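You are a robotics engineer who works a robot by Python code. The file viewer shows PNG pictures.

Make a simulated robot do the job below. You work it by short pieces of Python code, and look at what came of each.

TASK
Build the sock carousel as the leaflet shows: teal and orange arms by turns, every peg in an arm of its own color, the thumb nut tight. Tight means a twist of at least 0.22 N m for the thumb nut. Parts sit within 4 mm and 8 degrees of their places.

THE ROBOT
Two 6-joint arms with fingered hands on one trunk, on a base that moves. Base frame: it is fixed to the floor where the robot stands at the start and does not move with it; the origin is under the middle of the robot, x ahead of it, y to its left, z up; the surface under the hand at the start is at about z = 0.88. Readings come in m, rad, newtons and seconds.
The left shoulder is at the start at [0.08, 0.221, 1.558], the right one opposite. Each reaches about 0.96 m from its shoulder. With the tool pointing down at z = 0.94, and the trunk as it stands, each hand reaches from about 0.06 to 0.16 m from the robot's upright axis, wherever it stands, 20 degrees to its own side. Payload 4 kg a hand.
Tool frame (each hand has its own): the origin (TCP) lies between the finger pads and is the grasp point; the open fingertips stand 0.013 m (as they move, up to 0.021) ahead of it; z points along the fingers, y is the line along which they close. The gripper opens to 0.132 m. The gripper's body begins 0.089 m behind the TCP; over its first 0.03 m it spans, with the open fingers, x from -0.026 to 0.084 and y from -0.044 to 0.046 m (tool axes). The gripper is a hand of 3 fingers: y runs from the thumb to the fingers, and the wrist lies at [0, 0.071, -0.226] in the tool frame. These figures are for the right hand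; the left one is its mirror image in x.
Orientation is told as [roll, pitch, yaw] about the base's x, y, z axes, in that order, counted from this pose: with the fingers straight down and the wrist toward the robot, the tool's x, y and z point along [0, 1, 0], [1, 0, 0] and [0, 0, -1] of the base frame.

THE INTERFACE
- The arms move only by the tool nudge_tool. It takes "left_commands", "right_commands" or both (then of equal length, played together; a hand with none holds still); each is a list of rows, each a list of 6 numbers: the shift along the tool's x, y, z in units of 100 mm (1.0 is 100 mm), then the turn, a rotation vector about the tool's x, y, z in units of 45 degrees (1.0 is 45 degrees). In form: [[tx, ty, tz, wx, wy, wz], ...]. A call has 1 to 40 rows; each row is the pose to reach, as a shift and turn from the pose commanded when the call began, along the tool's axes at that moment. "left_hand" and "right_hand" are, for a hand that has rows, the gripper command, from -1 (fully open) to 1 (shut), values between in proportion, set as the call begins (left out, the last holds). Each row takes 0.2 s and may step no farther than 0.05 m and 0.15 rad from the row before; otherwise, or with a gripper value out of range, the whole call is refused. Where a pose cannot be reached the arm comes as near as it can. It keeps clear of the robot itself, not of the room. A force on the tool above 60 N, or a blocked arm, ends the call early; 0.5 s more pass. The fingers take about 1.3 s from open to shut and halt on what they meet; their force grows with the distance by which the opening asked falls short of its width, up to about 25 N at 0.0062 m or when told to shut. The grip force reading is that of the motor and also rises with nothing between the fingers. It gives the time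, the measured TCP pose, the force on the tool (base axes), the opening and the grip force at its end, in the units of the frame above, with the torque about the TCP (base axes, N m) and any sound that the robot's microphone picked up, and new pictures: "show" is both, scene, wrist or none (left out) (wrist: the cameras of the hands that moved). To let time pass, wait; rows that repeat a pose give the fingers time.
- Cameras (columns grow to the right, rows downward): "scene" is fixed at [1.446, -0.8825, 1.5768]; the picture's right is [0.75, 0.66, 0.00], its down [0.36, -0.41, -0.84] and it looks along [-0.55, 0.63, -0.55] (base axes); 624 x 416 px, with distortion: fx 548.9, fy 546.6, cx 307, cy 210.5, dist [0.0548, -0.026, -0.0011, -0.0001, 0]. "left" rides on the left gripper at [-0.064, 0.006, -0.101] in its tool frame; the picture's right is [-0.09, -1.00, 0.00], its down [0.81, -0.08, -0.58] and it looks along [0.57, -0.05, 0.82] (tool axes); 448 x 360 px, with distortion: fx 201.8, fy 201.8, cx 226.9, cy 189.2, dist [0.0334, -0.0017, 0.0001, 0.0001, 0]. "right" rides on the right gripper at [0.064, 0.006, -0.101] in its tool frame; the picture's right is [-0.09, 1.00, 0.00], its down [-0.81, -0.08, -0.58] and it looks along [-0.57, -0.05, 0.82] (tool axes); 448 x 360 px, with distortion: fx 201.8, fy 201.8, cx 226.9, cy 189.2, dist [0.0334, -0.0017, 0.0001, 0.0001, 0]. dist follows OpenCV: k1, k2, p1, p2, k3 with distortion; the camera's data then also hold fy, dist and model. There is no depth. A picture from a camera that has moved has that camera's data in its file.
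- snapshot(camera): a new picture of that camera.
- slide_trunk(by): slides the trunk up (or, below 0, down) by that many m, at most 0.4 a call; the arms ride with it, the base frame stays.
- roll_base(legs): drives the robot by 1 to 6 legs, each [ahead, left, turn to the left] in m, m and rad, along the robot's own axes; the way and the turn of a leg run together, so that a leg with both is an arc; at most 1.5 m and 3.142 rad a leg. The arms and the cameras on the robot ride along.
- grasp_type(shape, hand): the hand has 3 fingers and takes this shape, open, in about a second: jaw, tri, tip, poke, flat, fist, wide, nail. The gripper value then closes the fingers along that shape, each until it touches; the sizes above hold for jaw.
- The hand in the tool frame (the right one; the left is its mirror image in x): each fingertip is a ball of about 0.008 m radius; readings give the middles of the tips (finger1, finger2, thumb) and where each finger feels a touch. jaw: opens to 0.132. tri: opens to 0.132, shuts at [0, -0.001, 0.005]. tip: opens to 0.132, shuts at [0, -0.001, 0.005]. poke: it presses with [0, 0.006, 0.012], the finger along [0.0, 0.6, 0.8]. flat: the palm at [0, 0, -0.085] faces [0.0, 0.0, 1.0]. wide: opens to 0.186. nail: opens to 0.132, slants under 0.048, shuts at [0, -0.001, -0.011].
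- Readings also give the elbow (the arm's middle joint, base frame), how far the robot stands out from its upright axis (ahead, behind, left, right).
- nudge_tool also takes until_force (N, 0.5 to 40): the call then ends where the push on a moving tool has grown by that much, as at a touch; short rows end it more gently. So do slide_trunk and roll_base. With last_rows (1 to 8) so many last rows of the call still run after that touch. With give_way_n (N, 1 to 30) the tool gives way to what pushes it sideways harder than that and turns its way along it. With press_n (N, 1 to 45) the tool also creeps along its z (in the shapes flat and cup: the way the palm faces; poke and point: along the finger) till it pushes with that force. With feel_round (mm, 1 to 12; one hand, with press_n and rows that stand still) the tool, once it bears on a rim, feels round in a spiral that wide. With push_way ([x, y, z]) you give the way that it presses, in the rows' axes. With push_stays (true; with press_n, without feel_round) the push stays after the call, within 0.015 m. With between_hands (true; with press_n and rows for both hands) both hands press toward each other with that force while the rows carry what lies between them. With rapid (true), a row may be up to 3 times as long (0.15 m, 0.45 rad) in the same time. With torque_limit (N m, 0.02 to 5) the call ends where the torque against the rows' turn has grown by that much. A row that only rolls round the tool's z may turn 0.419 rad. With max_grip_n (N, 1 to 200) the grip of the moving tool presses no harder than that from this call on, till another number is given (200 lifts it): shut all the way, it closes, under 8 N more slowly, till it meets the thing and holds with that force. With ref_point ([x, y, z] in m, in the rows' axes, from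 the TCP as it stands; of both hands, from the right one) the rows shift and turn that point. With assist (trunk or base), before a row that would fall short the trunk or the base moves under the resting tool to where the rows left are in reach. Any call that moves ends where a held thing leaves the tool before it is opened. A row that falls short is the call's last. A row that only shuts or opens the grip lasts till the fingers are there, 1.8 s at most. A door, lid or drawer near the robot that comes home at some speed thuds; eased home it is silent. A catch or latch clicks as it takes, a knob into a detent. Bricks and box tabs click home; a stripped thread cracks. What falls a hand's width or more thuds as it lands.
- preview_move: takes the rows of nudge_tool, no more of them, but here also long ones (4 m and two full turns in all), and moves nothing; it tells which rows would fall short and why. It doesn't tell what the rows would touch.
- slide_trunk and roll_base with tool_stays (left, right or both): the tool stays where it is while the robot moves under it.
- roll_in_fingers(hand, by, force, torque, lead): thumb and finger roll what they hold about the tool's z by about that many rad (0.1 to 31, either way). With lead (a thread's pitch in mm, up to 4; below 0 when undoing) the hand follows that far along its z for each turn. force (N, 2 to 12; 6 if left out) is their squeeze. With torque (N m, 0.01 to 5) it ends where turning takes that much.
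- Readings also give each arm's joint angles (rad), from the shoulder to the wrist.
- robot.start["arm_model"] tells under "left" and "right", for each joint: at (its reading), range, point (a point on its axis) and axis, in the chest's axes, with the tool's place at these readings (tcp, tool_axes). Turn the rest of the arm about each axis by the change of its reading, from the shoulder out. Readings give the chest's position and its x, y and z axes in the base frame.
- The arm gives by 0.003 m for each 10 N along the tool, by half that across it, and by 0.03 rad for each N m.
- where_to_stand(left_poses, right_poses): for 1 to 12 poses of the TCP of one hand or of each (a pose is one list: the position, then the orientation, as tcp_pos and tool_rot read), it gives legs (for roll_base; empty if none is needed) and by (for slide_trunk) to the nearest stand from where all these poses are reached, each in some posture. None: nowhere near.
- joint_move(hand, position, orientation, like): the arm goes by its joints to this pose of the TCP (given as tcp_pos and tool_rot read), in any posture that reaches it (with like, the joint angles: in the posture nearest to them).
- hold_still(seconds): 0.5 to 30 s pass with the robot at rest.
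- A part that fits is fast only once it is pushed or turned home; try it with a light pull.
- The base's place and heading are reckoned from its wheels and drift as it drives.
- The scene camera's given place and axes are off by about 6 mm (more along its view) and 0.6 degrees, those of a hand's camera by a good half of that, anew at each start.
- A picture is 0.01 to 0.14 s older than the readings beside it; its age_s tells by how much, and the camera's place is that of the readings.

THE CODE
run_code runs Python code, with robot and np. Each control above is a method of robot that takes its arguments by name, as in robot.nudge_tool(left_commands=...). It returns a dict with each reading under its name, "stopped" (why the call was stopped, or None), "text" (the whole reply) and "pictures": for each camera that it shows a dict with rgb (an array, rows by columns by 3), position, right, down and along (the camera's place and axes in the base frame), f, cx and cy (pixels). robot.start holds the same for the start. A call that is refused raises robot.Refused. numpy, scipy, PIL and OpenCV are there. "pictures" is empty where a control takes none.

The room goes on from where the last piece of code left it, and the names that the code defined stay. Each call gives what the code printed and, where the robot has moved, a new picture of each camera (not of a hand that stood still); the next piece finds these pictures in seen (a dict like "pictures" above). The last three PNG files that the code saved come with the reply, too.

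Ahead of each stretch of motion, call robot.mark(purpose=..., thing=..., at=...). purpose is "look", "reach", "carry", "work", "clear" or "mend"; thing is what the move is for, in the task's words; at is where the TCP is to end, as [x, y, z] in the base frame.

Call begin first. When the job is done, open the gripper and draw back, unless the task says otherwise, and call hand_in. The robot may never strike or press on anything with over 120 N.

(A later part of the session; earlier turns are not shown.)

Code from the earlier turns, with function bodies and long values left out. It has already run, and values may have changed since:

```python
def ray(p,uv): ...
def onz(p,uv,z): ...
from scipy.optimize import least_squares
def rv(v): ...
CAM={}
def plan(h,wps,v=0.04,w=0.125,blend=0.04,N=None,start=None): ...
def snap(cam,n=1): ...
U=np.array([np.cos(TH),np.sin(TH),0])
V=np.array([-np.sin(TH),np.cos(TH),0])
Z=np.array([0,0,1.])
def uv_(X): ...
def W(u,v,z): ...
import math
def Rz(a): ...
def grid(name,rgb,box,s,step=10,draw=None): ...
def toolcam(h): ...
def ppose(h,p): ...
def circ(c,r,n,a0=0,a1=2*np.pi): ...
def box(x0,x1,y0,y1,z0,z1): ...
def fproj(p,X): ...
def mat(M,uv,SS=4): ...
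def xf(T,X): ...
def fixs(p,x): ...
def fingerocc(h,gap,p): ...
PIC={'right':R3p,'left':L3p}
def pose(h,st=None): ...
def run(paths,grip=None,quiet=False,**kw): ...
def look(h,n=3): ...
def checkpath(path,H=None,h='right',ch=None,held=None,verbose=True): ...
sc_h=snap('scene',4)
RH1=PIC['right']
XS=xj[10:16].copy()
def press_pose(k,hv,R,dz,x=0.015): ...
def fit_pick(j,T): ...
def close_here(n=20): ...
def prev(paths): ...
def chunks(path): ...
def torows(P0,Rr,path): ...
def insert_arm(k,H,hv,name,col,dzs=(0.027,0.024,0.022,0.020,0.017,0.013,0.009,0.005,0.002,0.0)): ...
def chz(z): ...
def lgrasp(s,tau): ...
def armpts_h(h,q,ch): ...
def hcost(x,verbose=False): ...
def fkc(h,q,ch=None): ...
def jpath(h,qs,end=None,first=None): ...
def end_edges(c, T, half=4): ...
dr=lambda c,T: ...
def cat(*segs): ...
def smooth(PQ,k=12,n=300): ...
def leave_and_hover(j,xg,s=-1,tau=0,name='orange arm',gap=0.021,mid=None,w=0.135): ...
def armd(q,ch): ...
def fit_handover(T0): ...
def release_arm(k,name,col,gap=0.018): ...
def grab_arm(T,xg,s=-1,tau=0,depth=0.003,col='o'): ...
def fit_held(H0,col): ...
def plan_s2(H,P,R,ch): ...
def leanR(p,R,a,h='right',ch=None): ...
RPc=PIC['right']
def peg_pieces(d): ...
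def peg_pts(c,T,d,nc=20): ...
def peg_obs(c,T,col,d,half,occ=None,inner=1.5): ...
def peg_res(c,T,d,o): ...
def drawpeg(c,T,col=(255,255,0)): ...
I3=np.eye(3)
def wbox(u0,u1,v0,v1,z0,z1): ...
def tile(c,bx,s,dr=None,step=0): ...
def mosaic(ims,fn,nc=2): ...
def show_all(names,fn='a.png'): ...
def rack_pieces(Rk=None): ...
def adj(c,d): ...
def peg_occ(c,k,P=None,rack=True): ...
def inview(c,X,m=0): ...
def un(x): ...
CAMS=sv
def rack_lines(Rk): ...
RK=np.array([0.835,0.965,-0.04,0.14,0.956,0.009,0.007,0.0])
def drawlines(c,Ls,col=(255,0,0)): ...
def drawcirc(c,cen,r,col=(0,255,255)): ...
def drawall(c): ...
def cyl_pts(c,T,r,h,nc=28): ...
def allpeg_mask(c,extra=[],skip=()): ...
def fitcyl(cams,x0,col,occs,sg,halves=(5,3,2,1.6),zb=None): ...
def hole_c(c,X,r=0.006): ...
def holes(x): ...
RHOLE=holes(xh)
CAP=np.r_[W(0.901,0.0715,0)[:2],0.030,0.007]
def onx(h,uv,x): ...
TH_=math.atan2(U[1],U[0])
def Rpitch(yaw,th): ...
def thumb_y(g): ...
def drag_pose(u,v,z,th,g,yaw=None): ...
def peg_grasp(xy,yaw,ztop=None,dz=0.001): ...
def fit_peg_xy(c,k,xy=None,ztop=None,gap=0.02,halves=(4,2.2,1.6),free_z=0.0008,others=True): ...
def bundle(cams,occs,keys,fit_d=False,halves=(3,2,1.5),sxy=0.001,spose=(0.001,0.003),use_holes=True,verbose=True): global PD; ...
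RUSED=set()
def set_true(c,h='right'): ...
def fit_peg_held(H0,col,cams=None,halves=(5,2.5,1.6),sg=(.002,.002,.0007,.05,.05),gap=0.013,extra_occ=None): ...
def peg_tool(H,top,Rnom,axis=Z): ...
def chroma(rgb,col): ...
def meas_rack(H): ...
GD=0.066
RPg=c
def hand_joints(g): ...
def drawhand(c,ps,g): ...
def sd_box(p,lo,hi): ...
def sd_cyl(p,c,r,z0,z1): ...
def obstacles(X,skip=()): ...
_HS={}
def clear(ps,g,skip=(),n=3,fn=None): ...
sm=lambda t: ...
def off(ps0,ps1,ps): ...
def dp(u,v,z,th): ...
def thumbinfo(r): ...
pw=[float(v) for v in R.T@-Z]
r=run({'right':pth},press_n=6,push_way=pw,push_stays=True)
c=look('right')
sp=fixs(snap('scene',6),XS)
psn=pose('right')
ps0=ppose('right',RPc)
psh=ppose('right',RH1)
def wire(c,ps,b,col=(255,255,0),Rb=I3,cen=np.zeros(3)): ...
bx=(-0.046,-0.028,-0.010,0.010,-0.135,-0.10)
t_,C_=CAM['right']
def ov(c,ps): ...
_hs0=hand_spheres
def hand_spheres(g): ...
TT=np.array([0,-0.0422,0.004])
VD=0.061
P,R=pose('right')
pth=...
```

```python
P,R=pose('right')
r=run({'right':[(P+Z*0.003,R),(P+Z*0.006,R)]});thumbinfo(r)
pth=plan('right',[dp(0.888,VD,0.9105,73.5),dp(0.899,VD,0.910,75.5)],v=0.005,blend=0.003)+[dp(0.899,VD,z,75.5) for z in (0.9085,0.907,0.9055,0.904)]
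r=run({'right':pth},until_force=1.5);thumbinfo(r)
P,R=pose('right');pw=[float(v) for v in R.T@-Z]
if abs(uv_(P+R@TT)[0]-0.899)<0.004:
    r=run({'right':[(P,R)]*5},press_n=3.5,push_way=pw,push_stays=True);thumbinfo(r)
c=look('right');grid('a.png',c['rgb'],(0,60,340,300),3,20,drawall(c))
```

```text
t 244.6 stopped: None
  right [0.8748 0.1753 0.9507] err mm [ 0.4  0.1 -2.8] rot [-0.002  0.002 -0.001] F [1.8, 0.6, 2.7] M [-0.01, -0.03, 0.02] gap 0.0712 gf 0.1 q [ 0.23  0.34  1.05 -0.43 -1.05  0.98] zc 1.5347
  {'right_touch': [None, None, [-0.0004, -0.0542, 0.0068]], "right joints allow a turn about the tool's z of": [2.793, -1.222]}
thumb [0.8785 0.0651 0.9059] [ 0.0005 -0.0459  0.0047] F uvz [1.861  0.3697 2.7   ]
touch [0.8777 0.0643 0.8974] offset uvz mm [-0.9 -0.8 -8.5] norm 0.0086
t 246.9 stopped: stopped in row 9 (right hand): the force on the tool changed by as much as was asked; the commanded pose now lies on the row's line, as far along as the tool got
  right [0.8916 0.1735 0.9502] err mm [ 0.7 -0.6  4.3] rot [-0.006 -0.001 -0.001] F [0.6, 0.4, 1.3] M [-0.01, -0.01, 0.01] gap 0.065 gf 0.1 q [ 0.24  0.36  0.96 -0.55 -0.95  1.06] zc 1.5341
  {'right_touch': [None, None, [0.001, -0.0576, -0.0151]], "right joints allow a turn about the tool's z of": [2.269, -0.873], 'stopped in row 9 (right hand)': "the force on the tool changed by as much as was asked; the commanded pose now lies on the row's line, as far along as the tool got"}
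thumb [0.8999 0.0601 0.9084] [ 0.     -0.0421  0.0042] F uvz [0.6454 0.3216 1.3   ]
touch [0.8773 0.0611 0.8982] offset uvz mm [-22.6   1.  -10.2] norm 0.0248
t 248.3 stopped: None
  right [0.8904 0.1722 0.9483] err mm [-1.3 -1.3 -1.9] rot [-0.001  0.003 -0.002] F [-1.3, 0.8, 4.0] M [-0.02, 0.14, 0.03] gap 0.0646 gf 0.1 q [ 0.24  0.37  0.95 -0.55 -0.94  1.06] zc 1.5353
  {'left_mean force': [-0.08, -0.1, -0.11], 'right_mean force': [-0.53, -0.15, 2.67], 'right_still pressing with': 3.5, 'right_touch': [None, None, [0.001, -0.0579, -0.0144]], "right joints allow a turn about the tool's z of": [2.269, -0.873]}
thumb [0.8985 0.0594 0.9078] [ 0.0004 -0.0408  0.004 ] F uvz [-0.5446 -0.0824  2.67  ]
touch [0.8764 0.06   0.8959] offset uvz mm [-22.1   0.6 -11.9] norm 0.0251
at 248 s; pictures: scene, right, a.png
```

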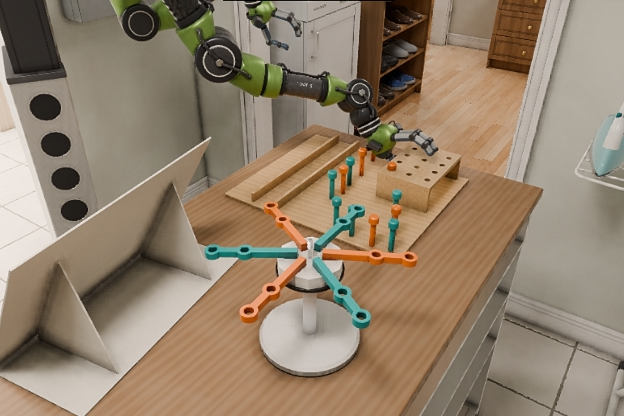

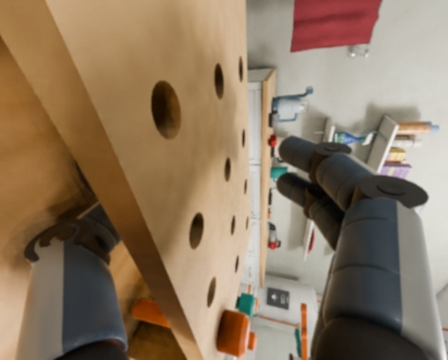

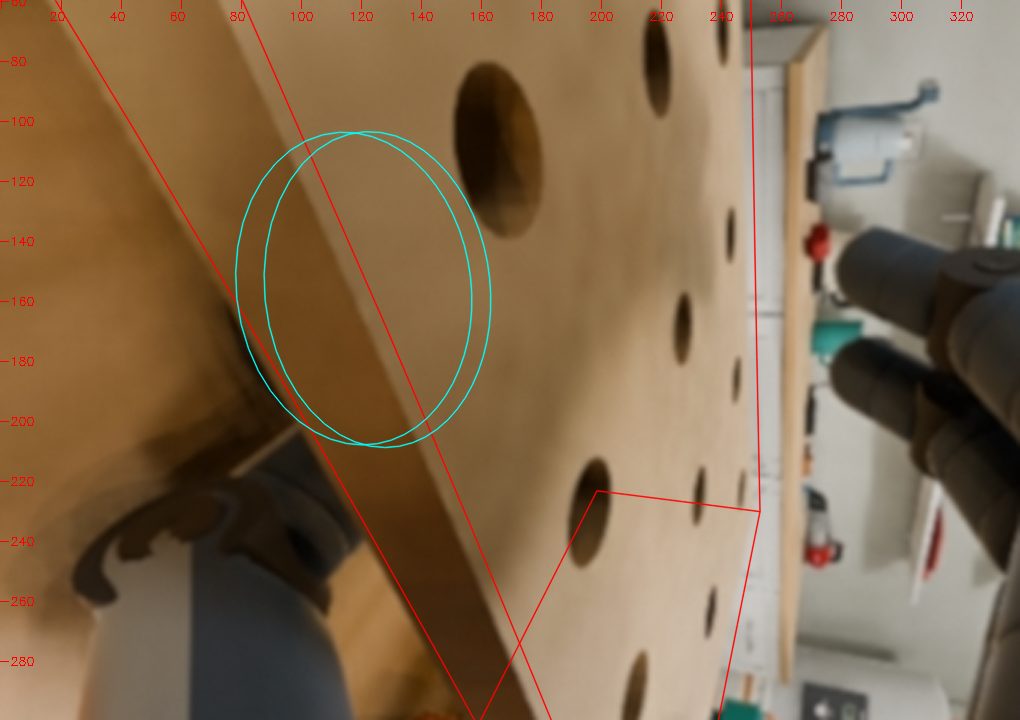

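```python
P,R=pose('right');pw=[float(v) for v in R.T@-Z]
robot.mark(purpose='work',thing='cap',at=list(P-U*0.025))
ds=(0.001,0.003,0.006,0.009,0.012,0.015,0.018,0.021,0.0235,0.025)
pth=[(P-U*d_+V*0.0012*d_/0.025,R) for d_ in ds]
r=run({'right':pth},press_n=3.5,push_way=pw,push_stays=True);thumbinfo(r)
c=look('right');sp=fixs(snap('scene',4),XS);grid('a.png',c['rgb'],(0,60,340,300),4,20,drawall(c));grid('b.png',sp['rgb'],(320,100,440,200),7,20)
```

```text
t 250.9 stopped: None
  right [0.8656 0.1694 0.9463] err mm [ 0.2 -0.8 -2. ] rot [-0.001 -0.003  0.001] F [0.3, -0.1, 2.2] M [-0.01, -0.03, -0.01] gap 0.0656 gf 0.0 q [ 0.2   0.31  1.03 -0.56 -0.98  1.09] zc 1.5353
  {'right_still pressing with': 3.5, 'right_touch': [None, None, [0.0008, -0.0503, 0.0086]], "right joints allow a turn about the tool's z of": [1.222, -1.047]}
thumb [0.8741 0.0596 0.905 ] [ 0.0003 -0.0415  0.0046] F uvz [ 0.2851 -0.1368  2.2   ]
touch [0.8757 0.0601 0.8954] offset uvz mm [ 1.7  0.4 -9.5] norm 0.0097
at 251 s; pictures: scene, right, a.png, b.png
```

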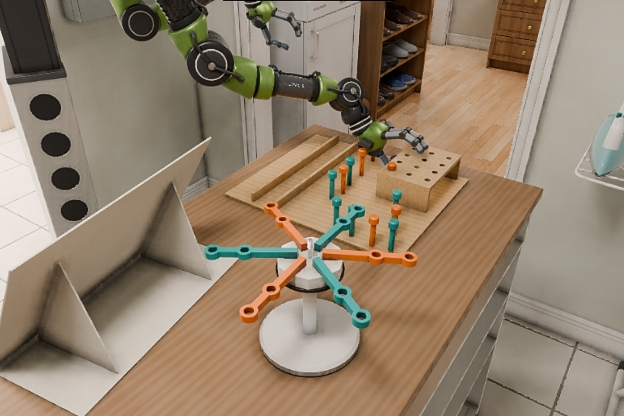

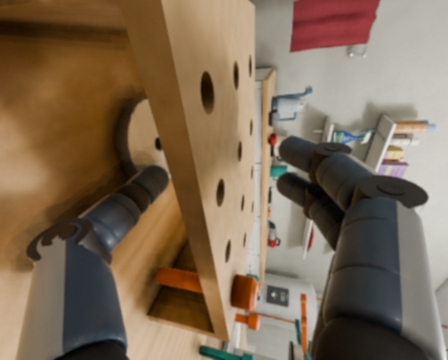

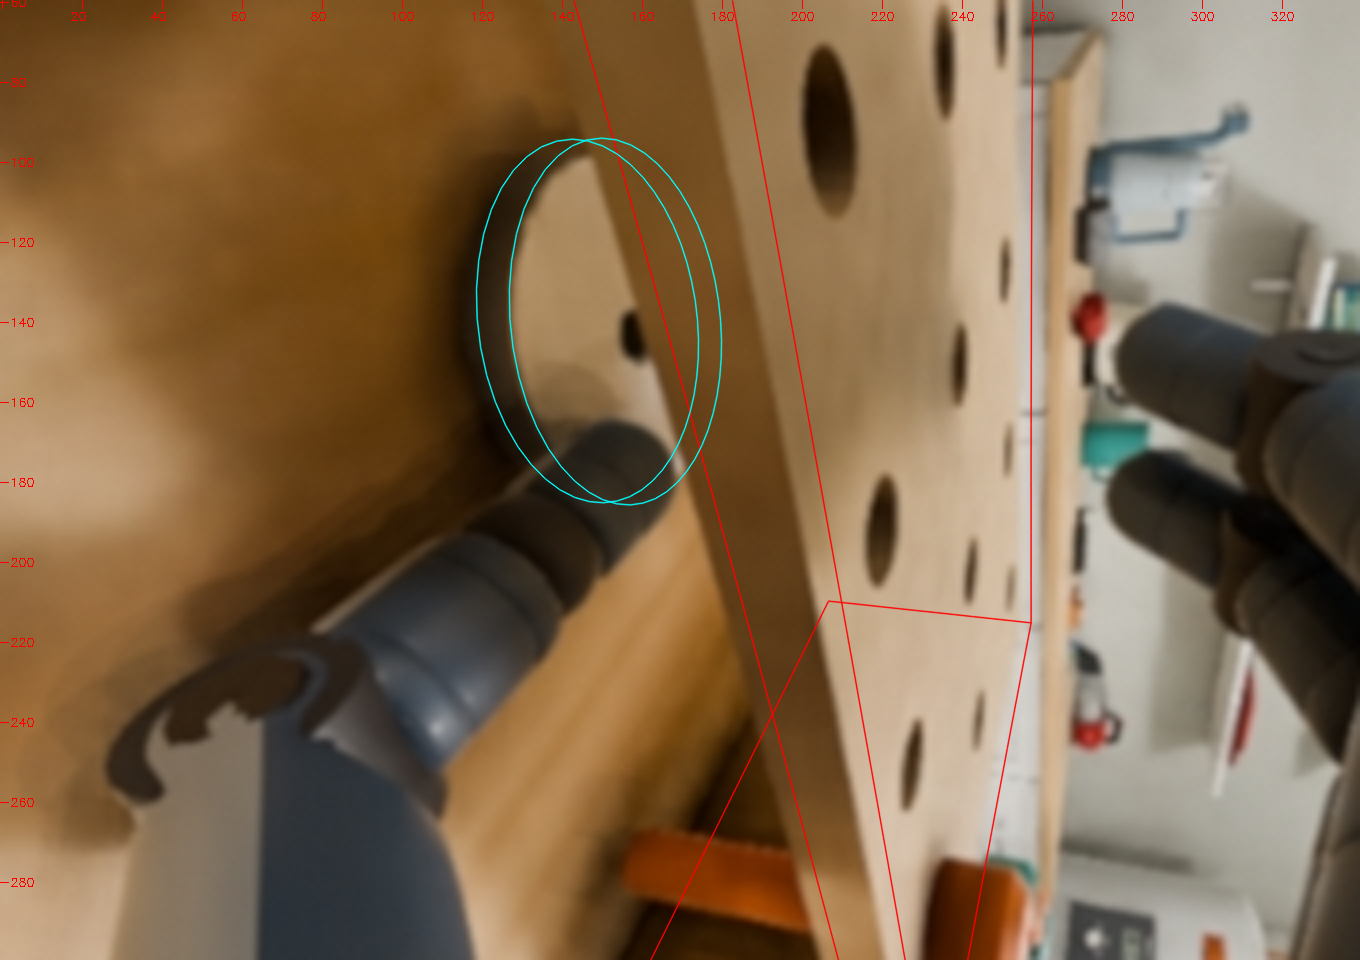

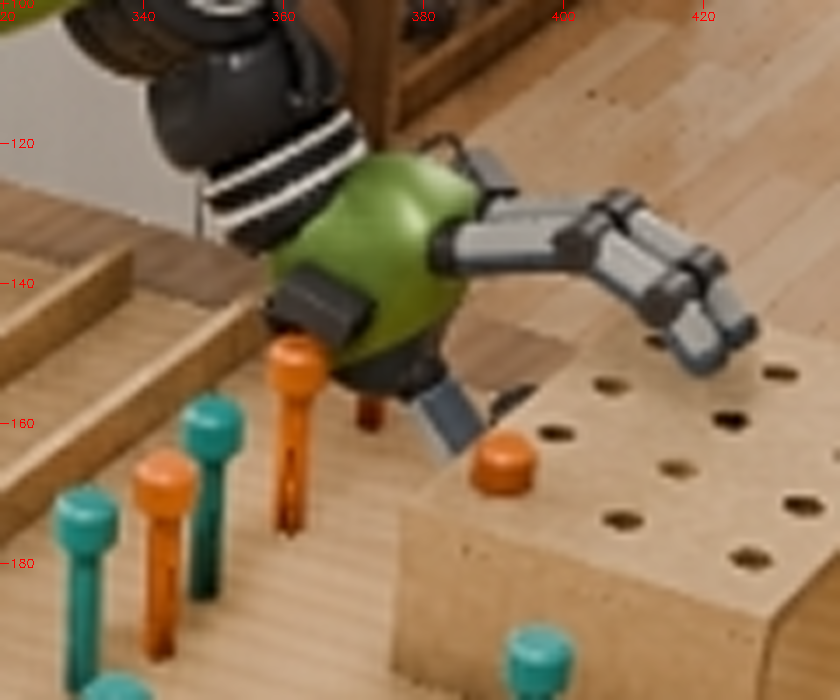

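```python
RPi=c
grid('a.png',c['rgb'],(0,0,300,360),4,20,drawlines(c,rack_lines(RK)[0])+sum([drawcirc(c,X,0.0063) for X in RHOLE.values()],[]))
```

```text
at 251 s; pictures: a.png
```

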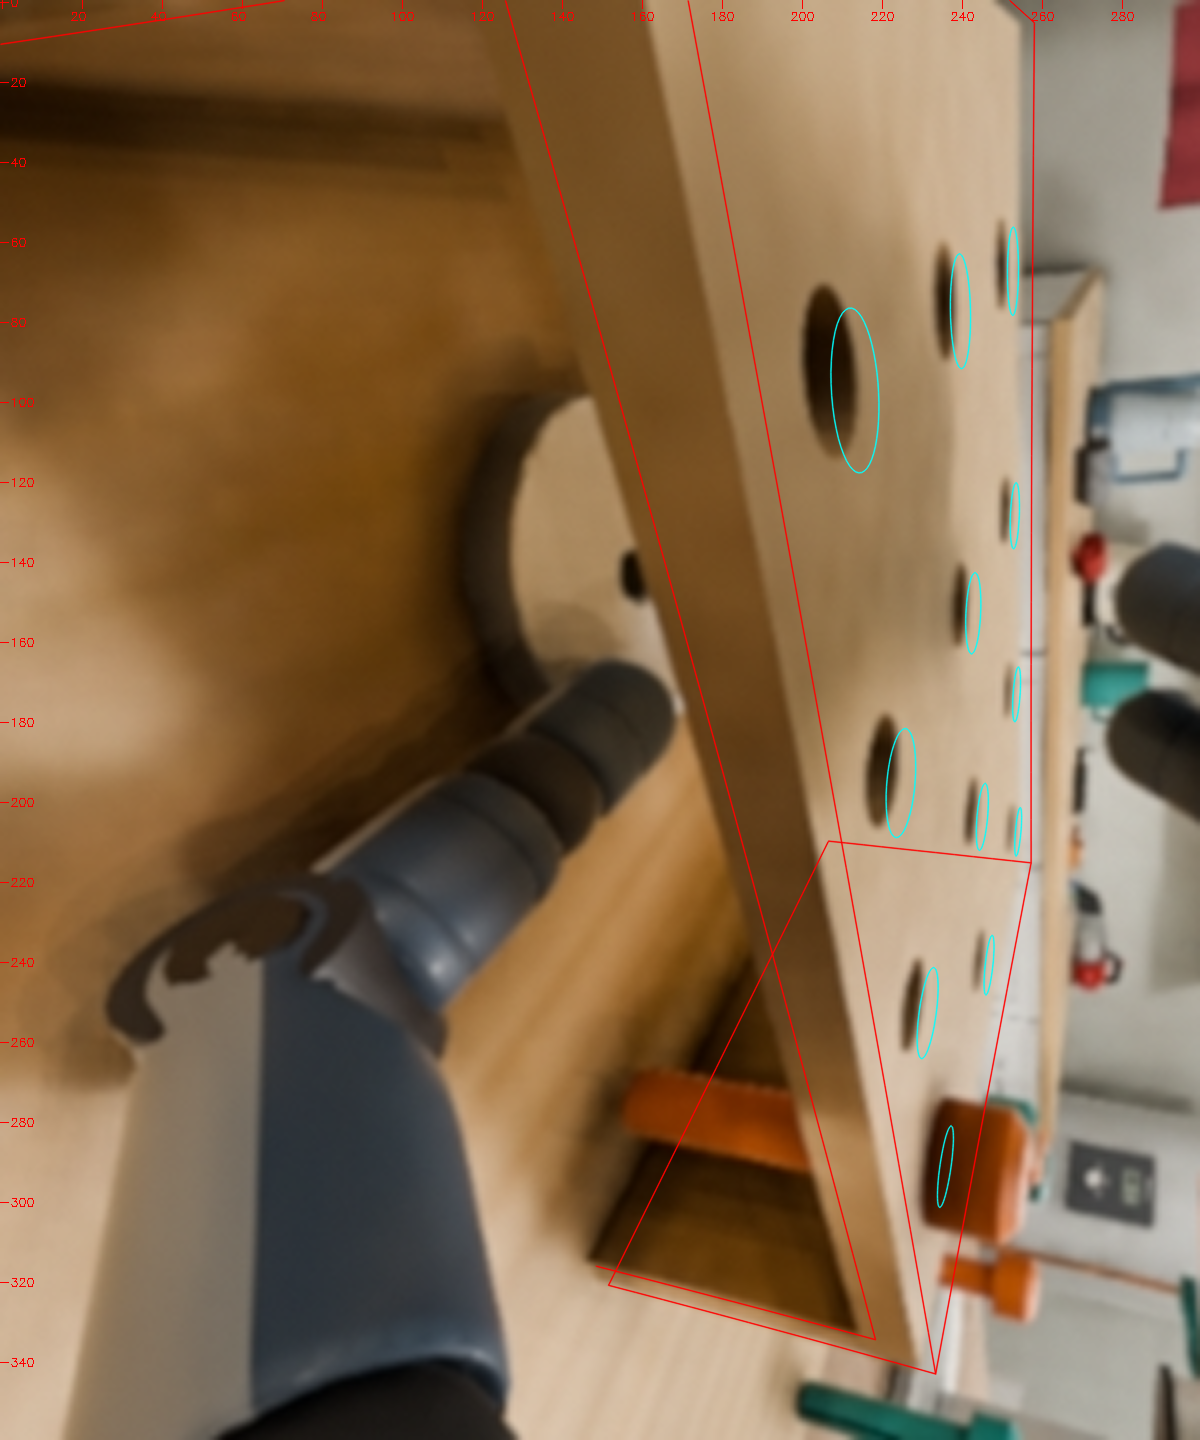

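```python
def fit_rackcam(c,g=GD,init=None,its=3,verbose=True):
    d=np.zeros(6) if init is None else np.array(init,float);oc=fingerocc('right',g,PIC['right'])
    for it in range(its):
        cc=adj(c,d);ob=[(X,hole_c(cc,X,0.0065)[0]) for k,X in RHOLE.items() if k not in RUSED and inview(cc,X,-15) and not mat(oc,fproj(cc,circ(X,0.009,12)[0])).any()]
        s=least_squares(lambda d:np.r_[np.concatenate([fproj(adj(c,d),X)[0]-p for X,p in ob])/0.6,d/([.002]*3+[.005]*3)],d,x_scale=0.001);d=s.x
    if verbose:print('cam fix uvz mm',uv_(d[:3])*1000,(d[3:]*1000).round(1),len(ob),'res',np.abs(s.fun[:-6]).mean().round(2)*0.6)
    return adj(c,d),d
cc,d0=fit_rackcam(c,init=np.r_[W(0,-0.001,0.002),0,0,0])
for uv in [(148,98.5),(135,108),(128,122),(127,135),(128,150),(133,163)]:print('cap top rim',uv_(onz(cc,uv,0.8965)))
print('hole',uv_(onz(cc,(158.5,143.5),0.8965)))
for uv in [(116,135),(118,155),(121,112)]:print('cap bottom rim',uv_(onz(cc,uv,0.890)))
for uv in [(0,26),(60,30),(122,35)]:print('wall foot',uv_(onz(cc,uv,0.890)))
print('right wall foot',uv_(onz(cc,(146.5,314),0.890)))
rim=np.array([onz(cc,uv,0.8965) for uv in [(148,98.5),(135,108),(128,122),(127,135),(128,150),(133,163)]]);h_=onz(cc,(158.5,143.5),0.8965);print(np.linalg.norm(rim-h_,axis=1))
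grid('a.png',cc['rgb'],(0,0,300,360),3,20,drawlines(cc,rack_lines(RK)[0])+sum([drawcirc(cc,X,0.0063) for X in RHOLE.values()],[])+drawcirc(cc,h_,0.03)+drawcirc(cc,h_-Z*0.0065,0.03))
```

```text
cam fix uvz mm [-2.2 -2.   3.4] [ 3.8  4.  10.7] 11 res 0.81
cap top rim [0.9051 0.098  0.8965]
cap top rim [0.8901 0.0959 0.8965]
cap top rim [0.8806 0.0907 0.8965]
cap top rim [0.8762 0.0848 0.8965]
cap top rim [0.8726 0.0773 0.8965]
cap top rim [0.8725 0.069  0.8965]
hole [0.9019 0.0691 0.8965]
cap bottom rim [0.8752 0.0851 0.89  ]
cap bottom rim [0.8708 0.0748 0.89  ]
cap bottom rim [0.8854 0.0949 0.89  ]
wall foot [0.8484 0.1309 0.89  ]
wall foot [0.8699 0.1309 0.89  ]
wall foot [0.908  0.1302 0.89  ]
right wall foot [ 0.8359 -0.0423  0.89  ]
[0.0291 0.0293 0.0304 0.0302 0.0304 0.0295]
at 251 s; pictures: a.png
```

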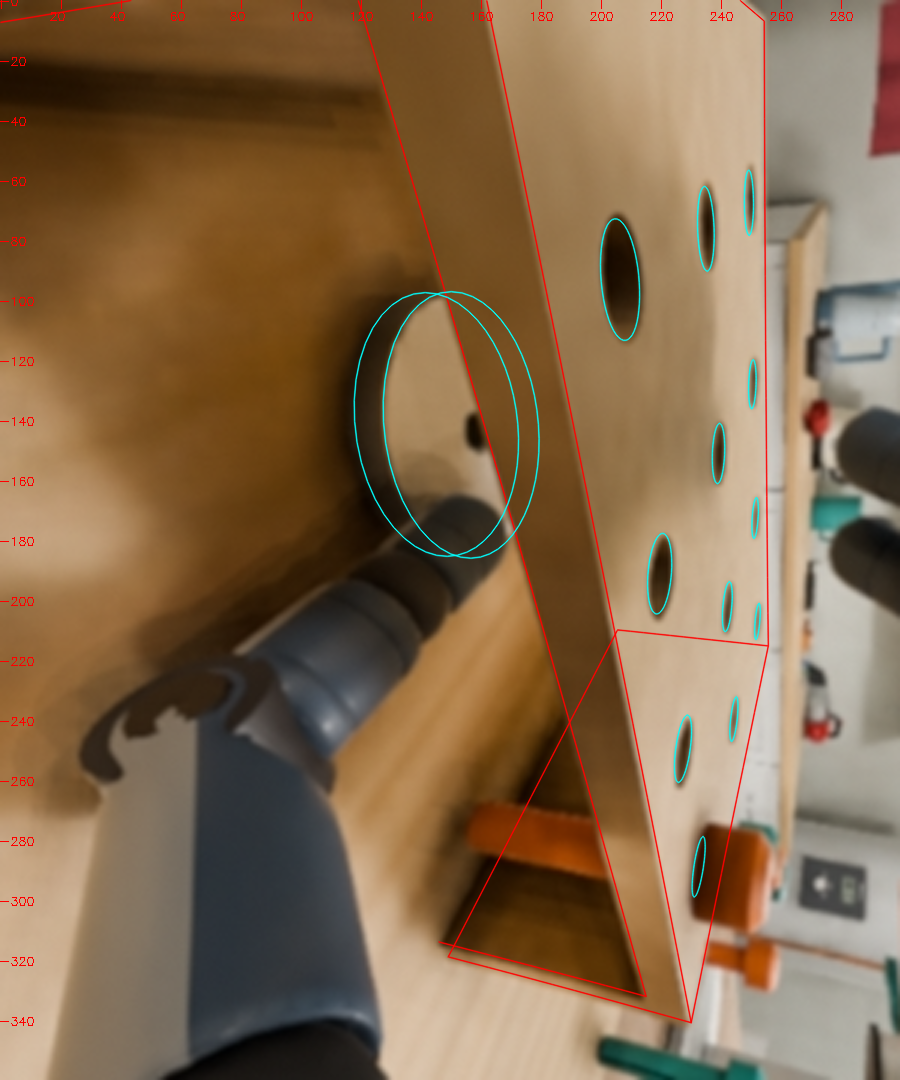

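```python
CAP=np.r_[W(0.902,0.0698,0)[:2],0.030,0.0055]
def dq(u,v,z,th,ps=0,ro=0):
    R=Rz(np.radians(ps))@rv(U*np.radians(ro))@Rpitch(TH_,np.radians(th));return W(u,v,z)-R@TT,R
def cmin(p,skip=('tray','cap')):return clear(p,GD,skip=skip,n=1)[0][0]
def best(u,v,z,ths,pss,ros,skip=('tray','cap'),n=6):
    o=[]
    for th in ths:
        for ps in pss:
            for ro in ros:
                p=dq(u,v,z,th,ps,ro);c_=clear(p,GD,n=30);d={k:(a,l) for a,k,l in c_}
                o.append((min(a for a,k,l in c_ if k not in skip),th,ps,ro,d['tray'],d['cap'],[x for x in c_ if x[1] not in skip][:3]))
    o=[x for x in o if x[4][0]>-1.5];o.sort(reverse=True)
    for x in o[:n]:print(x)
for z in (0.9005,0.909):
    print(z);best(0.903,0.0285,z,(66,68,70,72,74),(-16,-12,-8,-4,0),(-25,-20,-15,-10,-5,0))
print('mid');best(0.898,0.046,0.9005,(64,66,68,70,72),(-10,-6,-3,0,3),(-15,-10,-5,0))
print('end');best(0.893,0.063,0.9005,(62,64,66,68,70,72),(-6,-3,0,3,6),(-10,-5,0,5))
```

```text
0.9005
(-1.4, 70, -8, 0, (-1.0, 'thumbnail'), (2.1, 'thumb2'), [(-1.4, 'plate', 'thumb0'), (-1.2, 'o2', 'palm'), (27.8, 'wall', 'cam')])
(-1.6, 70, -8, -5, (-1.4, 'thumbnail'), (2.1, 'thumb2'), [(-1.6, 'plate', 'thumb0'), (3.9, 'o2', 'palm'), (18.9, 'wall', 'cam')])
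(-2.1, 70, -12, 0, (-1.0, 'thumbnail'), (1.4, 'thumb2'), [(-2.1, 'plate', 'thumb0'), (6.2, 'o2', 'palm'), (24.1, 'wall', 'cam')])
(-2.5, 70, -12, -5, (-1.4, 'thumbnail'), (1.4, 'thumb2'), [(-2.5, 'plate', 'thumb0'), (11.8, 'o2', 'palm'), (15.5, 'wall', 'cam')])
(-3.1, 70, -16, 0, (-1.0, 'thumbnail'), (0.7, 'thumb2'), [(-3.1, 'plate', 'thumb0'), (14.2, 'o2', 'palm'), (20.2, 'o3', 'palm')])
(-3.4, 70, -4, -5, (-1.4, 'thumbnail'), (2.5, 'thumb2'), [(-3.4, 'o2', 'palm'), (-1.0, 'plate', 'thumb0'), (23.8, 'wall', 'cam')])
0.909
(1.2, 74, 0, -25, (4.4, 'thumb0'), (7.5, 'thumb2'), [(1.2, 'plate', 'thumb0'), (2.5, 'o2', 'palm'), (12.6, 'wall', 'cam')])
(0.3, 74, -4, -25, (4.4, 'thumb0'), (7.2, 'thumb2'), [(0.3, 'plate', 'thumb0'), (4.8, 'wall', 'cam'), (9.6, 'o3', 'wrist')])
(-0.1, 74, -4, -20, (4.4, 'thumb0'), (7.2, 'thumb2'), [(-0.1, 'plate', 'thumb0'), (6.9, 'o2', 'palm'), (7.7, 'wall', 'cam')])
(-0.3, 74, -4, -15, (4.4, 'thumb0'), (7.1, 'thumb2'), [(-0.3, 'plate', 'thumb0'), (2.3, 'o2', 'palm'), (13.3, 'wall', 'cam')])
(-1.0, 72, 0, -25, (6.2, 'thumb0'), (7.5, 'thumb2'), [(-1.0, 'plate', 'thumb0'), (5.5, 'o2', 'palm'), (9.9, 'wall', 'cam')])
(-1.1, 74, -8, -5, (4.3, 'thumb0'), (6.6, 'thumb2'), [(-1.1, 'plate', 'thumb0'), (1.4, 'o2', 'palm'), (22.6, 'wall', 'cam')])
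mid
(3.4, 70, -3, -5, (-1.4, 'thumbnail'), (-5.5, 'thumb2'), [(3.4, 'plate', 'thumb0'), (6.9, 'o2', 'palm'), (17.4, 'o3', 'palm')])
(3.2, 70, -6, 0, (-1.0, 'thumbnail'), (-5.5, 'thumb2'), [(3.2, 'plate', 'thumb0'), (7.2, 'o2', 'palm'), (17.3, 'o3', 'palm')])
(2.9, 70, -6, -5, (-1.4, 'thumbnail'), (-5.5, 'thumb2'), [(2.9, 'plate', 'thumb0'), (12.7, 'o3', 'palm'), (13.0, 'o2', 'palm')])
(2.5, 70, -10, 0, (-1.0, 'thumbnail'), (-5.5, 'thumb2'), [(2.5, 'plate', 'thumb0'), (11.3, 'o3', 'palm'), (15.4, 'o2', 'palm')])
(2.1, 70, -10, -5, (-1.4, 'thumbnail'), (-5.5, 'thumb2'), [(2.1, 'plate', 'thumb0'), (7.7, 'o3', 'palm'), (16.0, 'wall', 'cam')])
(1.3, 70, -3, 0, (-1.0, 'thumbnail'), (-5.5, 'thumb2'), [(1.3, 'o2', 'palm'), (3.4, 'plate', 'thumb0'), (22.4, 'o3', 'palm')])
end
(7.7, 70, 3, -5, (-1.4, 'thumbnail'), (-5.5, 'thumb2'), [(7.7, 'plate', 'thumb0'), (9.0, 'o2', 'palm'), (10.9, 'o3', 'palm')])
(7.7, 70, -3, 5, (-1.4, 'thumbnail'), (-5.5, 'thumb2'), [(7.7, 'plate', 'thumb0'), (9.6, 'o2', 'palm'), (10.4, 'o3', 'palm')])
(7.6, 70, 0, 0, (-1.0, 'thumbnail'), (-5.5, 'thumb2'), [(7.6, 'plate', 'thumb0'), (9.4, 'o2', 'palm'), (10.8, 'o3', 'palm')])
(5.7, 70, 0, -5, (-1.4, 'thumbnail'), (-5.5, 'thumb2'), [(5.7, 'o3', 'palm'), (7.7, 'plate', 'thumb0'), (15.2, 'o2', 'palm')])
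(5.6, 70, -3, 0, (-1.0, 'thumbnail'), (-5.5, 'thumb2'), [(5.6, 'o3', 'palm'), (7.6, 'plate', 'thumb0'), (15.6, 'o2', 'palm')])
(5.2, 70, -6, 5, (-1.4, 'thumbnail'), (-5.5, 'thumb2'), [(5.2, 'o3', 'palm'), (7.6, 'plate', 'thumb0'), (12.7, 'o2', 'box')])
at 251 s; pictures: none, as the robot has not moved
```

```python
tcm=toolcam('right')
def fitlink(px,x0):
    rays=[ray(tcm,p) for p in px]
    def f(x):
        a=np.array([0,x[0],x[3]]);d=np.array([0,math.sin(x[1]),math.cos(x[1])]);o=[]
        for (O,D),sg in zip(rays,SG):
            n=np.cross(d,D);n/=np.linalg.norm(n);o.append(abs((O-a)@n)-x[2])
        return np.r_[np.array(o)*1000,(x[3]-x0[3])*1e3]
    s=least_squares(f,x0,x_scale=[.001,.01,.001,.001]);print('y at z=%.3f: %.4f slant %.1f r %.4f'%(s.x[3],s.x[0],np.degrees(s.x[1]),s.x[2]),s.fun.round(2));return s.x
SG=[0]*8
fitlink([(111,267),(119,305),(125.5,343),(28,268),(22,310),(15,355)],[-0.047,-0.55,0.011,-0.065])
fitlink([(137,217),(124,235),(110,251),(116,194),(100,205),(84,216)],[-0.052,0.27,0.010,-0.03])
fitlink([(163,190),(152,203),(146,168),(133,178)],[-0.044,0.27,0.009,0.0])
grid('a.png',RPg['rgb'],(0,150,180,360),5,10,[(np.array([p]),(255,0,0)) for p in [(111,267),(119,305),(125.5,343),(28,268),(22,310),(15,355),(137,217),(124,235),(110,251),(116,194),(100,205),(84,216),(163,190),(152,203),(146,168),(133,178)]])
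```

```text
y at z=-0.065: -0.0476 slant -34.4 r 0.0113 [ 0.21  0.08 -0.29  0.3  -0.04 -0.26 -0.  ]
y at z=-0.030: -0.0517 slant 15.4 r 0.0084 [-0.73  0.34  0.38 -0.83  0.05  0.79  0.  ]
y at z=-0.000: -0.0429 slant 16.1 r 0.0082 [-0.15  0.15 -0.19  0.19 -0.  ]
at 251 s; pictures: a.png
```

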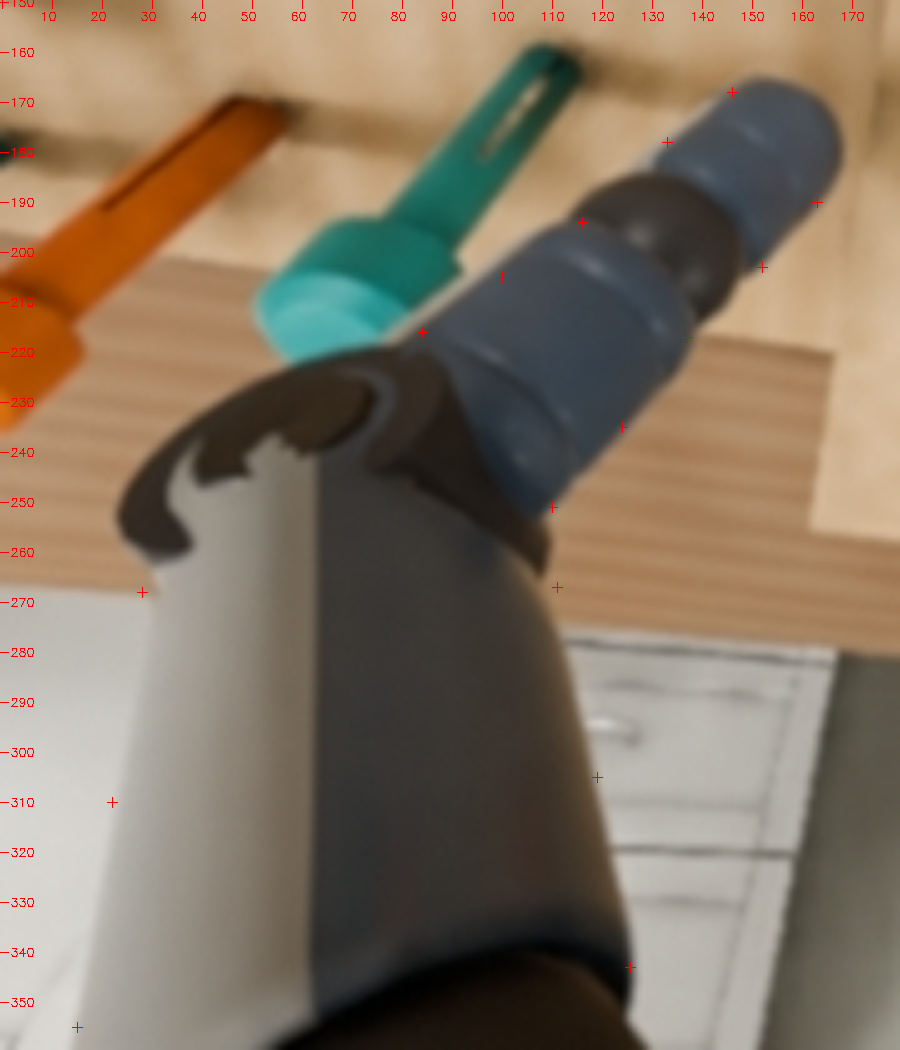

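```python
_hj0=hand_joints
def hand_joints(g):
    J=_hj0(g);J[0][0,3]=0.012;J[0][1,3]=0.0115;J[0][1,1]+=0.001;J[0][2,3]=0.0105;return J
_HS.clear()
P,R=pose('right');print(uv_(P+R@TT))
WP=[(0.874,0.060,0.914,73,0,0),(0.868,0.045,0.913,66,-7,-2),(0.868,0.027,0.908,62,-13,-6),(0.875,0.026,0.9015,64,-14,-5),(0.890,0.026,0.9010,69,-13,-4),(0.901,0.0265,0.9008,71.5,-12,-3)]
for w in WP:print(w,clear(dq(*w),GD,n=6))
print()
for w in [(0.901,0.033,0.9008,71.5,-10,-2),(0.903,0.048,0.9008,71.5,-4,-1),(0.904,0.063,0.9008,71.5,1,0),(0.89,0.064,0.9008,68,2,0),(0.875,0.067,0.9008,63,3,0),(0.85,0.064,0.9008,56,2,0),(0.82,0.066,0.9008,54,2,0)]:print(w,clear(dq(*w),GD,skip=('cap',),n=5))
```

```text
[0.8733 0.0593 0.9044]
(0.874, 0.06, 0.914, 73, 0, 0) [(4.9, 'o2', 'palm'), (7.2, 'cap', 'thumbnail'), (9.0, 'o3', 'palm'), (12.1, 'tray', 'thumb1'), (19.3, 'plate', 'thumb0'), (33.9, 'nut', 'thumb0')]
(0.868, 0.045, 0.913, 66, -7, -2) [(9.2, 'cap', 'thumbnail'), (10.4, 'o2', 'palm'), (11.2, 'tray', 'thumbnail'), (14.9, 'o3', 'palm'), (16.4, 'plate', 'thumb1'), (41.8, 'nut', 'thumb0')]
(0.868, 0.027, 0.908, 62, -13, -6) [(5.7, 'tray', 'thumbnail'), (10.8, 'o2', 'palm'), (15.8, 'plate', 'f12'), (17.8, 'cap', 'thumbnail'), (19.2, 'o3', 'palm'), (31.3, 'parko4', 'thumb2')]
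(0.875, 0.026, 0.9015, 64, -14, -5) [(-0.6, 'tray', 'thumbnail'), (7.3, 'o2', 'palm'), (11.0, 'plate', 'f12'), (12.9, 'cap', 'thumb2'), (14.9, 'o3', 'palm'), (29.6, 'wall', 'cam')]
(0.89, 0.026, 0.901, 69, -13, -4) [(-0.9, 'tray', 'thumbnail'), (6.1, 'o2', 'palm'), (7.0, 'cap', 'thumb2'), (8.5, 'plate', 'thumb0'), (16.6, 'o3', 'palm'), (22.1, 'wall', 'cam')]
(0.901, 0.0265, 0.9008, 71.5, -12, -3) [(-0.9, 'tray', 'thumbnail'), (3.2, 'plate', 'thumb0'), (3.6, 'cap', 'thumb2'), (5.7, 'o2', 'palm'), (18.5, 'wall', 'cam'), (21.7, 'o3', 'palm')]

(0.901, 0.033, 0.9008, 71.5, -10, -2) [(-0.8, 'tray', 'thumbnail'), (3.7, 'plate', 'thumb0'), (6.2, 'o2', 'palm'), (19.7, 'wall', 'cam'), (20.1, 'o3', 'palm')]
(0.903, 0.048, 0.9008, 71.5, -4, -1) [(-0.7, 'tray', 'thumbnail'), (3.1, 'plate', 'thumb0'), (7.1, 'o2', 'palm'), (19.4, 'o3', 'palm'), (22.3, 'wall', 'cam')]
(0.904, 0.063, 0.9008, 71.5, 1, 0) [(-0.6, 'tray', 'thumbnail'), (2.5, 'plate', 'thumb0'), (10.0, 'o2', 'palm'), (17.3, 'o3', 'palm'), (25.4, 'wall', 'cam')]
(0.89, 0.064, 0.9008, 68, 2, 0) [(-0.8, 'tray', 'thumbnail'), (7.5, 'o2', 'palm'), (9.4, 'plate', 'thumb0'), (14.3, 'o3', 'palm'), (35.1, 'nut', 'thumb0')]
(0.875, 0.067, 0.9008, 63, 3, 0) [(-1.0, 'tray', 'thumbnail'), (10.9, 'o2', 'palm'), (11.0, 'plate', 'f12'), (14.2, 'o3', 'palm'), (30.0, 'nut', 'thumb0')]
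(0.85, 0.064, 0.9008, 56, 2, 0) [(-1.1, 'tray', 'thumbnail'), (5.7, 'plate', 'f12'), (13.4, 'o2', 'palm'), (15.5, 'o3', 'palm'), (30.1, 'nut', 'thumb1')]
(0.82, 0.066, 0.9008, 54, 2, 0) [(-1.1, 'tray', 'thumbnail'), (4.0, 'plate', 'f12'), (12.9, 'o3', 'palm'), (19.4, 'o2', 'palm'), (27.9, 'nut', 'thumb2')]
at 251 s; pictures: none, as the robot has not moved
```

```python
P,R=pose('right')
WP=[(0.873,0.060,0.915,73,0,0),(0.868,0.045,0.915,66,-8,-2),(0.868,0.027,0.910,63,-14,-6),(0.876,0.0265,0.9035,65,-15,-5)]
pth=[(P+Z*0.004,R),(P+Z*0.009,R)]+plan('right',[dq(*w) for w in WP],v=0.007,w=0.06,blend=0.008,start=(P+Z*0.009,R))
print(len(pth),[clear(p,GD,skip=('cap','tray'),n=1)[0] for p in pth])
robot.mark(purpose='mend',thing='cap',at=list(dq(0.901,0.027,0.9008,71.5,-13,-3)[0]))
if checkpath(pth) and prev({'right':pth}):
    r=run({'right':pth});thumbinfo(r)
    c=look('right');cc,d0=fit_rackcam(c,init=d0*0.7)
    grid('a.png',cc['rgb'],(0,0,300,360),3,20,drawlines(cc,rack_lines(RK)[0])+sum([drawcirc(cc,X,0.0063) for X in RHOLE.values()],[])+drawcirc(cc,np.r_[CAP[:2],0.8965],0.03)+drawcirc(cc,np.r_[CAP[:2],0.89],0.03))
```

```text
12 [(3.2, 'o2', 'palm'), (3.5, 'o2', 'palm'), (4.1, 'o2', 'palm'), (6.0, 'o2', 'palm'), (8.1, 'o2', 'palm'), (10.5, 'o2', 'palm'), (12.7, 'o2', 'palm'), (12.6, 'o2', 'palm'), (12.3, 'o2', 'palm'), (11.1, 'o2', 'palm'), (9.9, 'o2', 'palm'), (9.5, 'o2', 'palm')]
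rows 12 margin 0.73 D 0.680 leaf(hand) 0.469 leaf(arm) 0.306 elbowz 1.08 dq 0.05 q end [ 0.24  0.46  0.89 -0.45 -1.24  1.18]
t 253.8 stopped: None
  right [0.8809 0.1368 0.9446] err mm [ 0.6 -0.8  1.3] rot [0.004 0.    0.004] F [0.1, -0.1, -0.4] M [0.0, 0.0, 0.01] gap 0.0662 gf 0.0 q [ 0.24  0.44  0.92 -0.44 -1.25  1.18] zc 1.5353
  {"right joints allow a turn about the tool's z of": [1.396, -0.698]}
thumb [0.8756 0.0256 0.9042] [-0.0003 -0.0431  0.0035] F uvz [ 0.0867 -0.1117 -0.4   ]
cam fix uvz mm [-1.6 -1.1  2.5] [ 6.4 12.9  3.8] 8 res 1.212
at 254 s; pictures: scene, right, a.png
```

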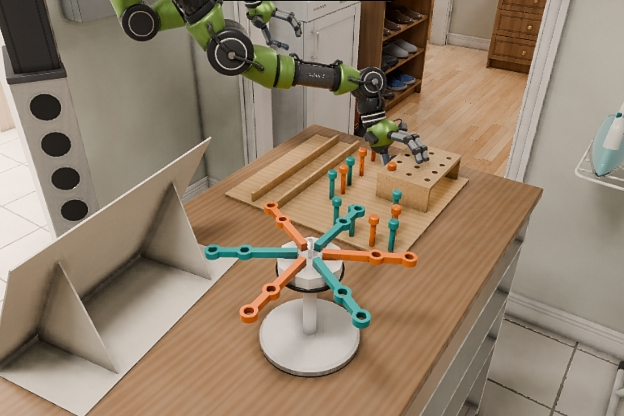

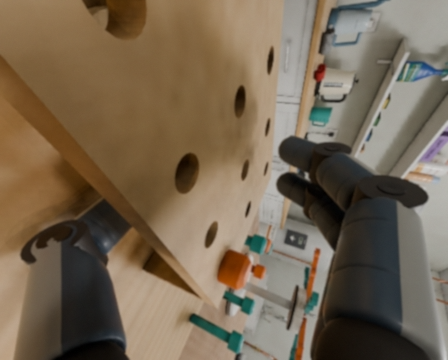

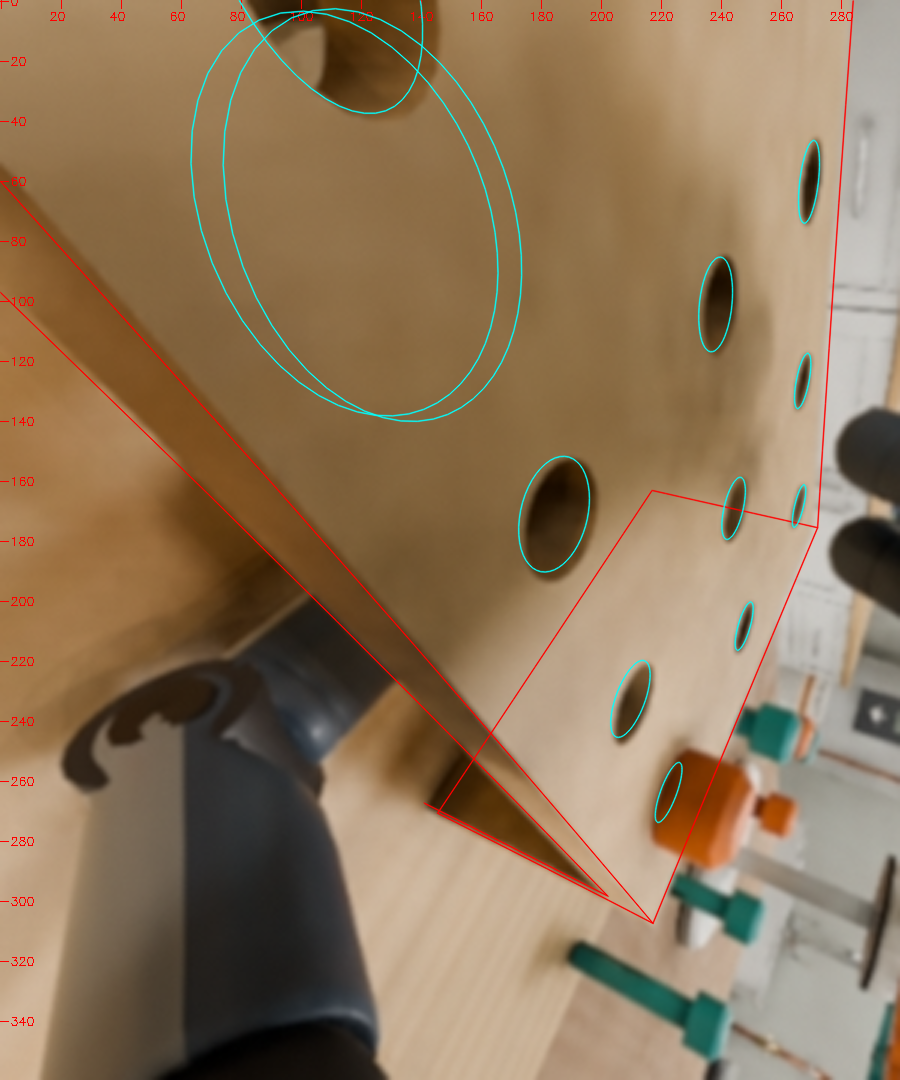

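```python
def partclear(ps,part,g=GD):
    S,lab=_HS[g];i=[j for j,l in enumerate(lab) if l.startswith(part)];D=obstacles(xf(ps,S[i,:3]));return sorted((round(float((d-S[i,3]).min())*1000,1),k) for k,d in D.items())[:2]
WP=[(0.890,0.026,0.9012,69,-14,-4),(0.901,0.0262,0.9008,71.5,-13.5,-3),(0.9015,0.033,0.9006,71.5,-11,-2),(0.903,0.048,0.9006,71.5,-5,-1),(0.904,0.061,0.9006,71.5,-0.5,0),(0.904,0.067,0.9006,71.5,1.5,0)]
pth=plan('right',[dq(*w) for w in WP],v=0.005,w=0.04,blend=0.002)
print(len(pth),[clear(p,GD,skip=('cap','tray'),n=1)[0] for p in pth],min(partclear(p,'cam')[0] for p in pth))
robot.mark(purpose='work',thing='cap',at=list(pth[-1][0]))
if checkpath(pth) and prev({'right':pth}):
    r=run({'right':pth},until_force=2.5);thumbinfo(r)
    c=look('right');cc,d0=fit_rackcam(c,init=d0)
    grid('a.png',cc['rgb'],(0,0,300,360),3,20,drawlines(cc,rack_lines(RK)[0])+sum([drawcirc(cc,X,0.0063) for X in RHOLE.values()],[])+drawcirc(cc,W(0.903,0.101,0.8965),0.03)+drawcirc(cc,W(0.903,0.101,0.89),0.03))
```

```text
15 [(8.6, 'o2', 'palm'), (8.4, 'o2', 'palm'), (8.4, 'o2', 'palm'), (6.1, 'plate', 'thumb0'), (3.1, 'plate', 'thumb0'), (3.1, 'plate', 'thumb0'), (3.2, 'plate', 'thumb0'), (3.2, 'plate', 'thumb0'), (3.2, 'plate', 'thumb0'), (3.1, 'plate', 'thumb0'), (2.9, 'plate', 'thumb0'), (2.7, 'plate', 'thumb0'), (2.6, 'plate', 'thumb0'), (2.6, 'plate', 'thumb0'), (2.6, 'plate', 'thumb0')] (9.4, 'plate')
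rows 15 margin 0.76 D 0.690 leaf(hand) 0.469 leaf(arm) 0.308 elbowz 1.08 dq 0.04 q end [ 0.26  0.41  0.89 -0.46 -0.94  0.97]
t 257.4 stopped: None
  right [0.8967 0.1815 0.9396] err mm [-1.3  0.3 -2.3] rot [-0.005  0.001 -0.   ] F [-0.9, -0.1, 0.7] M [0.03, 0.01, 0.03] gap 0.0659 gf 0.0 q [ 0.26  0.41  0.9  -0.47 -0.95  0.98] zc 1.5353
  {"right joints allow a turn about the tool's z of": [1.222, -0.873]}
thumb [0.9019 0.0669 0.8977] [-0.0003 -0.0431  0.0035] F uvz [-0.9054  0.0136  0.7   ]
cam fix uvz mm [-1.9 -2.4  2.5] [ 4.9  5.6 14.4] 10 res 0.9059999999999999
at 257 s; pictures: scene, right, a.png
```

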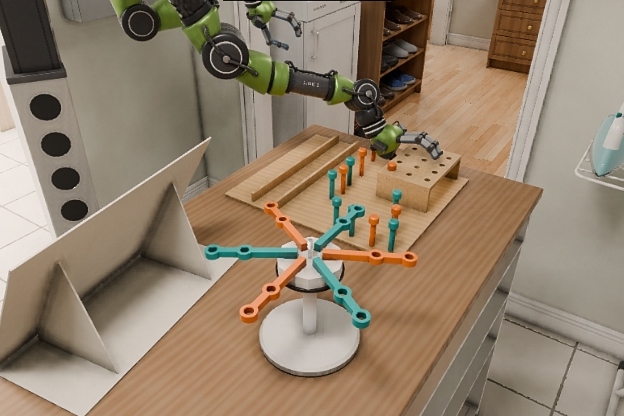

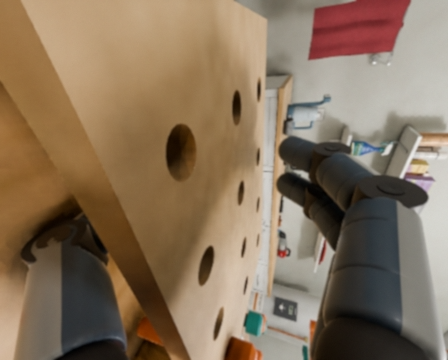

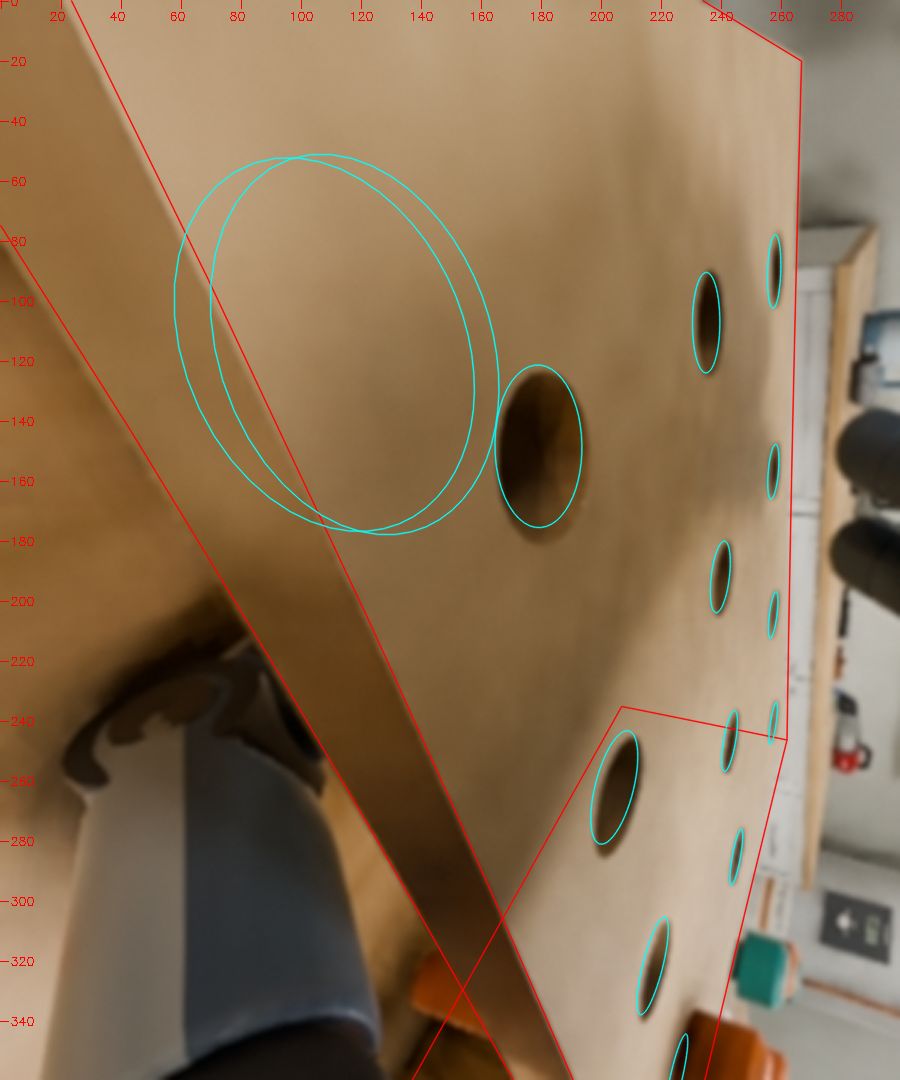

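```python
sp=fixs(snap('scene',6),XS)
grid('a.png',sp['rgb'],(395,135,475,205),12,10,drawlines(sp,rack_lines(RK)[0])+drawcirc(sp,W(0.903,0.101,0.8965),0.03)+drawcirc(sp,W(0.92,0.101,0.8965),0.03,(0,255,0)))
P,R=pose('right')
for dv in (0.004,0.008):print(clear((P+V*dv,R),GD,skip=('cap','tray')))
```

```text
[(4.9, 'plate', 'thumb0'), (10.7, 'o3', 'palm'), (16.3, 'o2', 'palm')]
[(4.9, 'plate', 'thumb0'), (7.8, 'o3', 'palm'), (20.0, 'o2', 'palm')]
at 257 s; pictures: a.png
```

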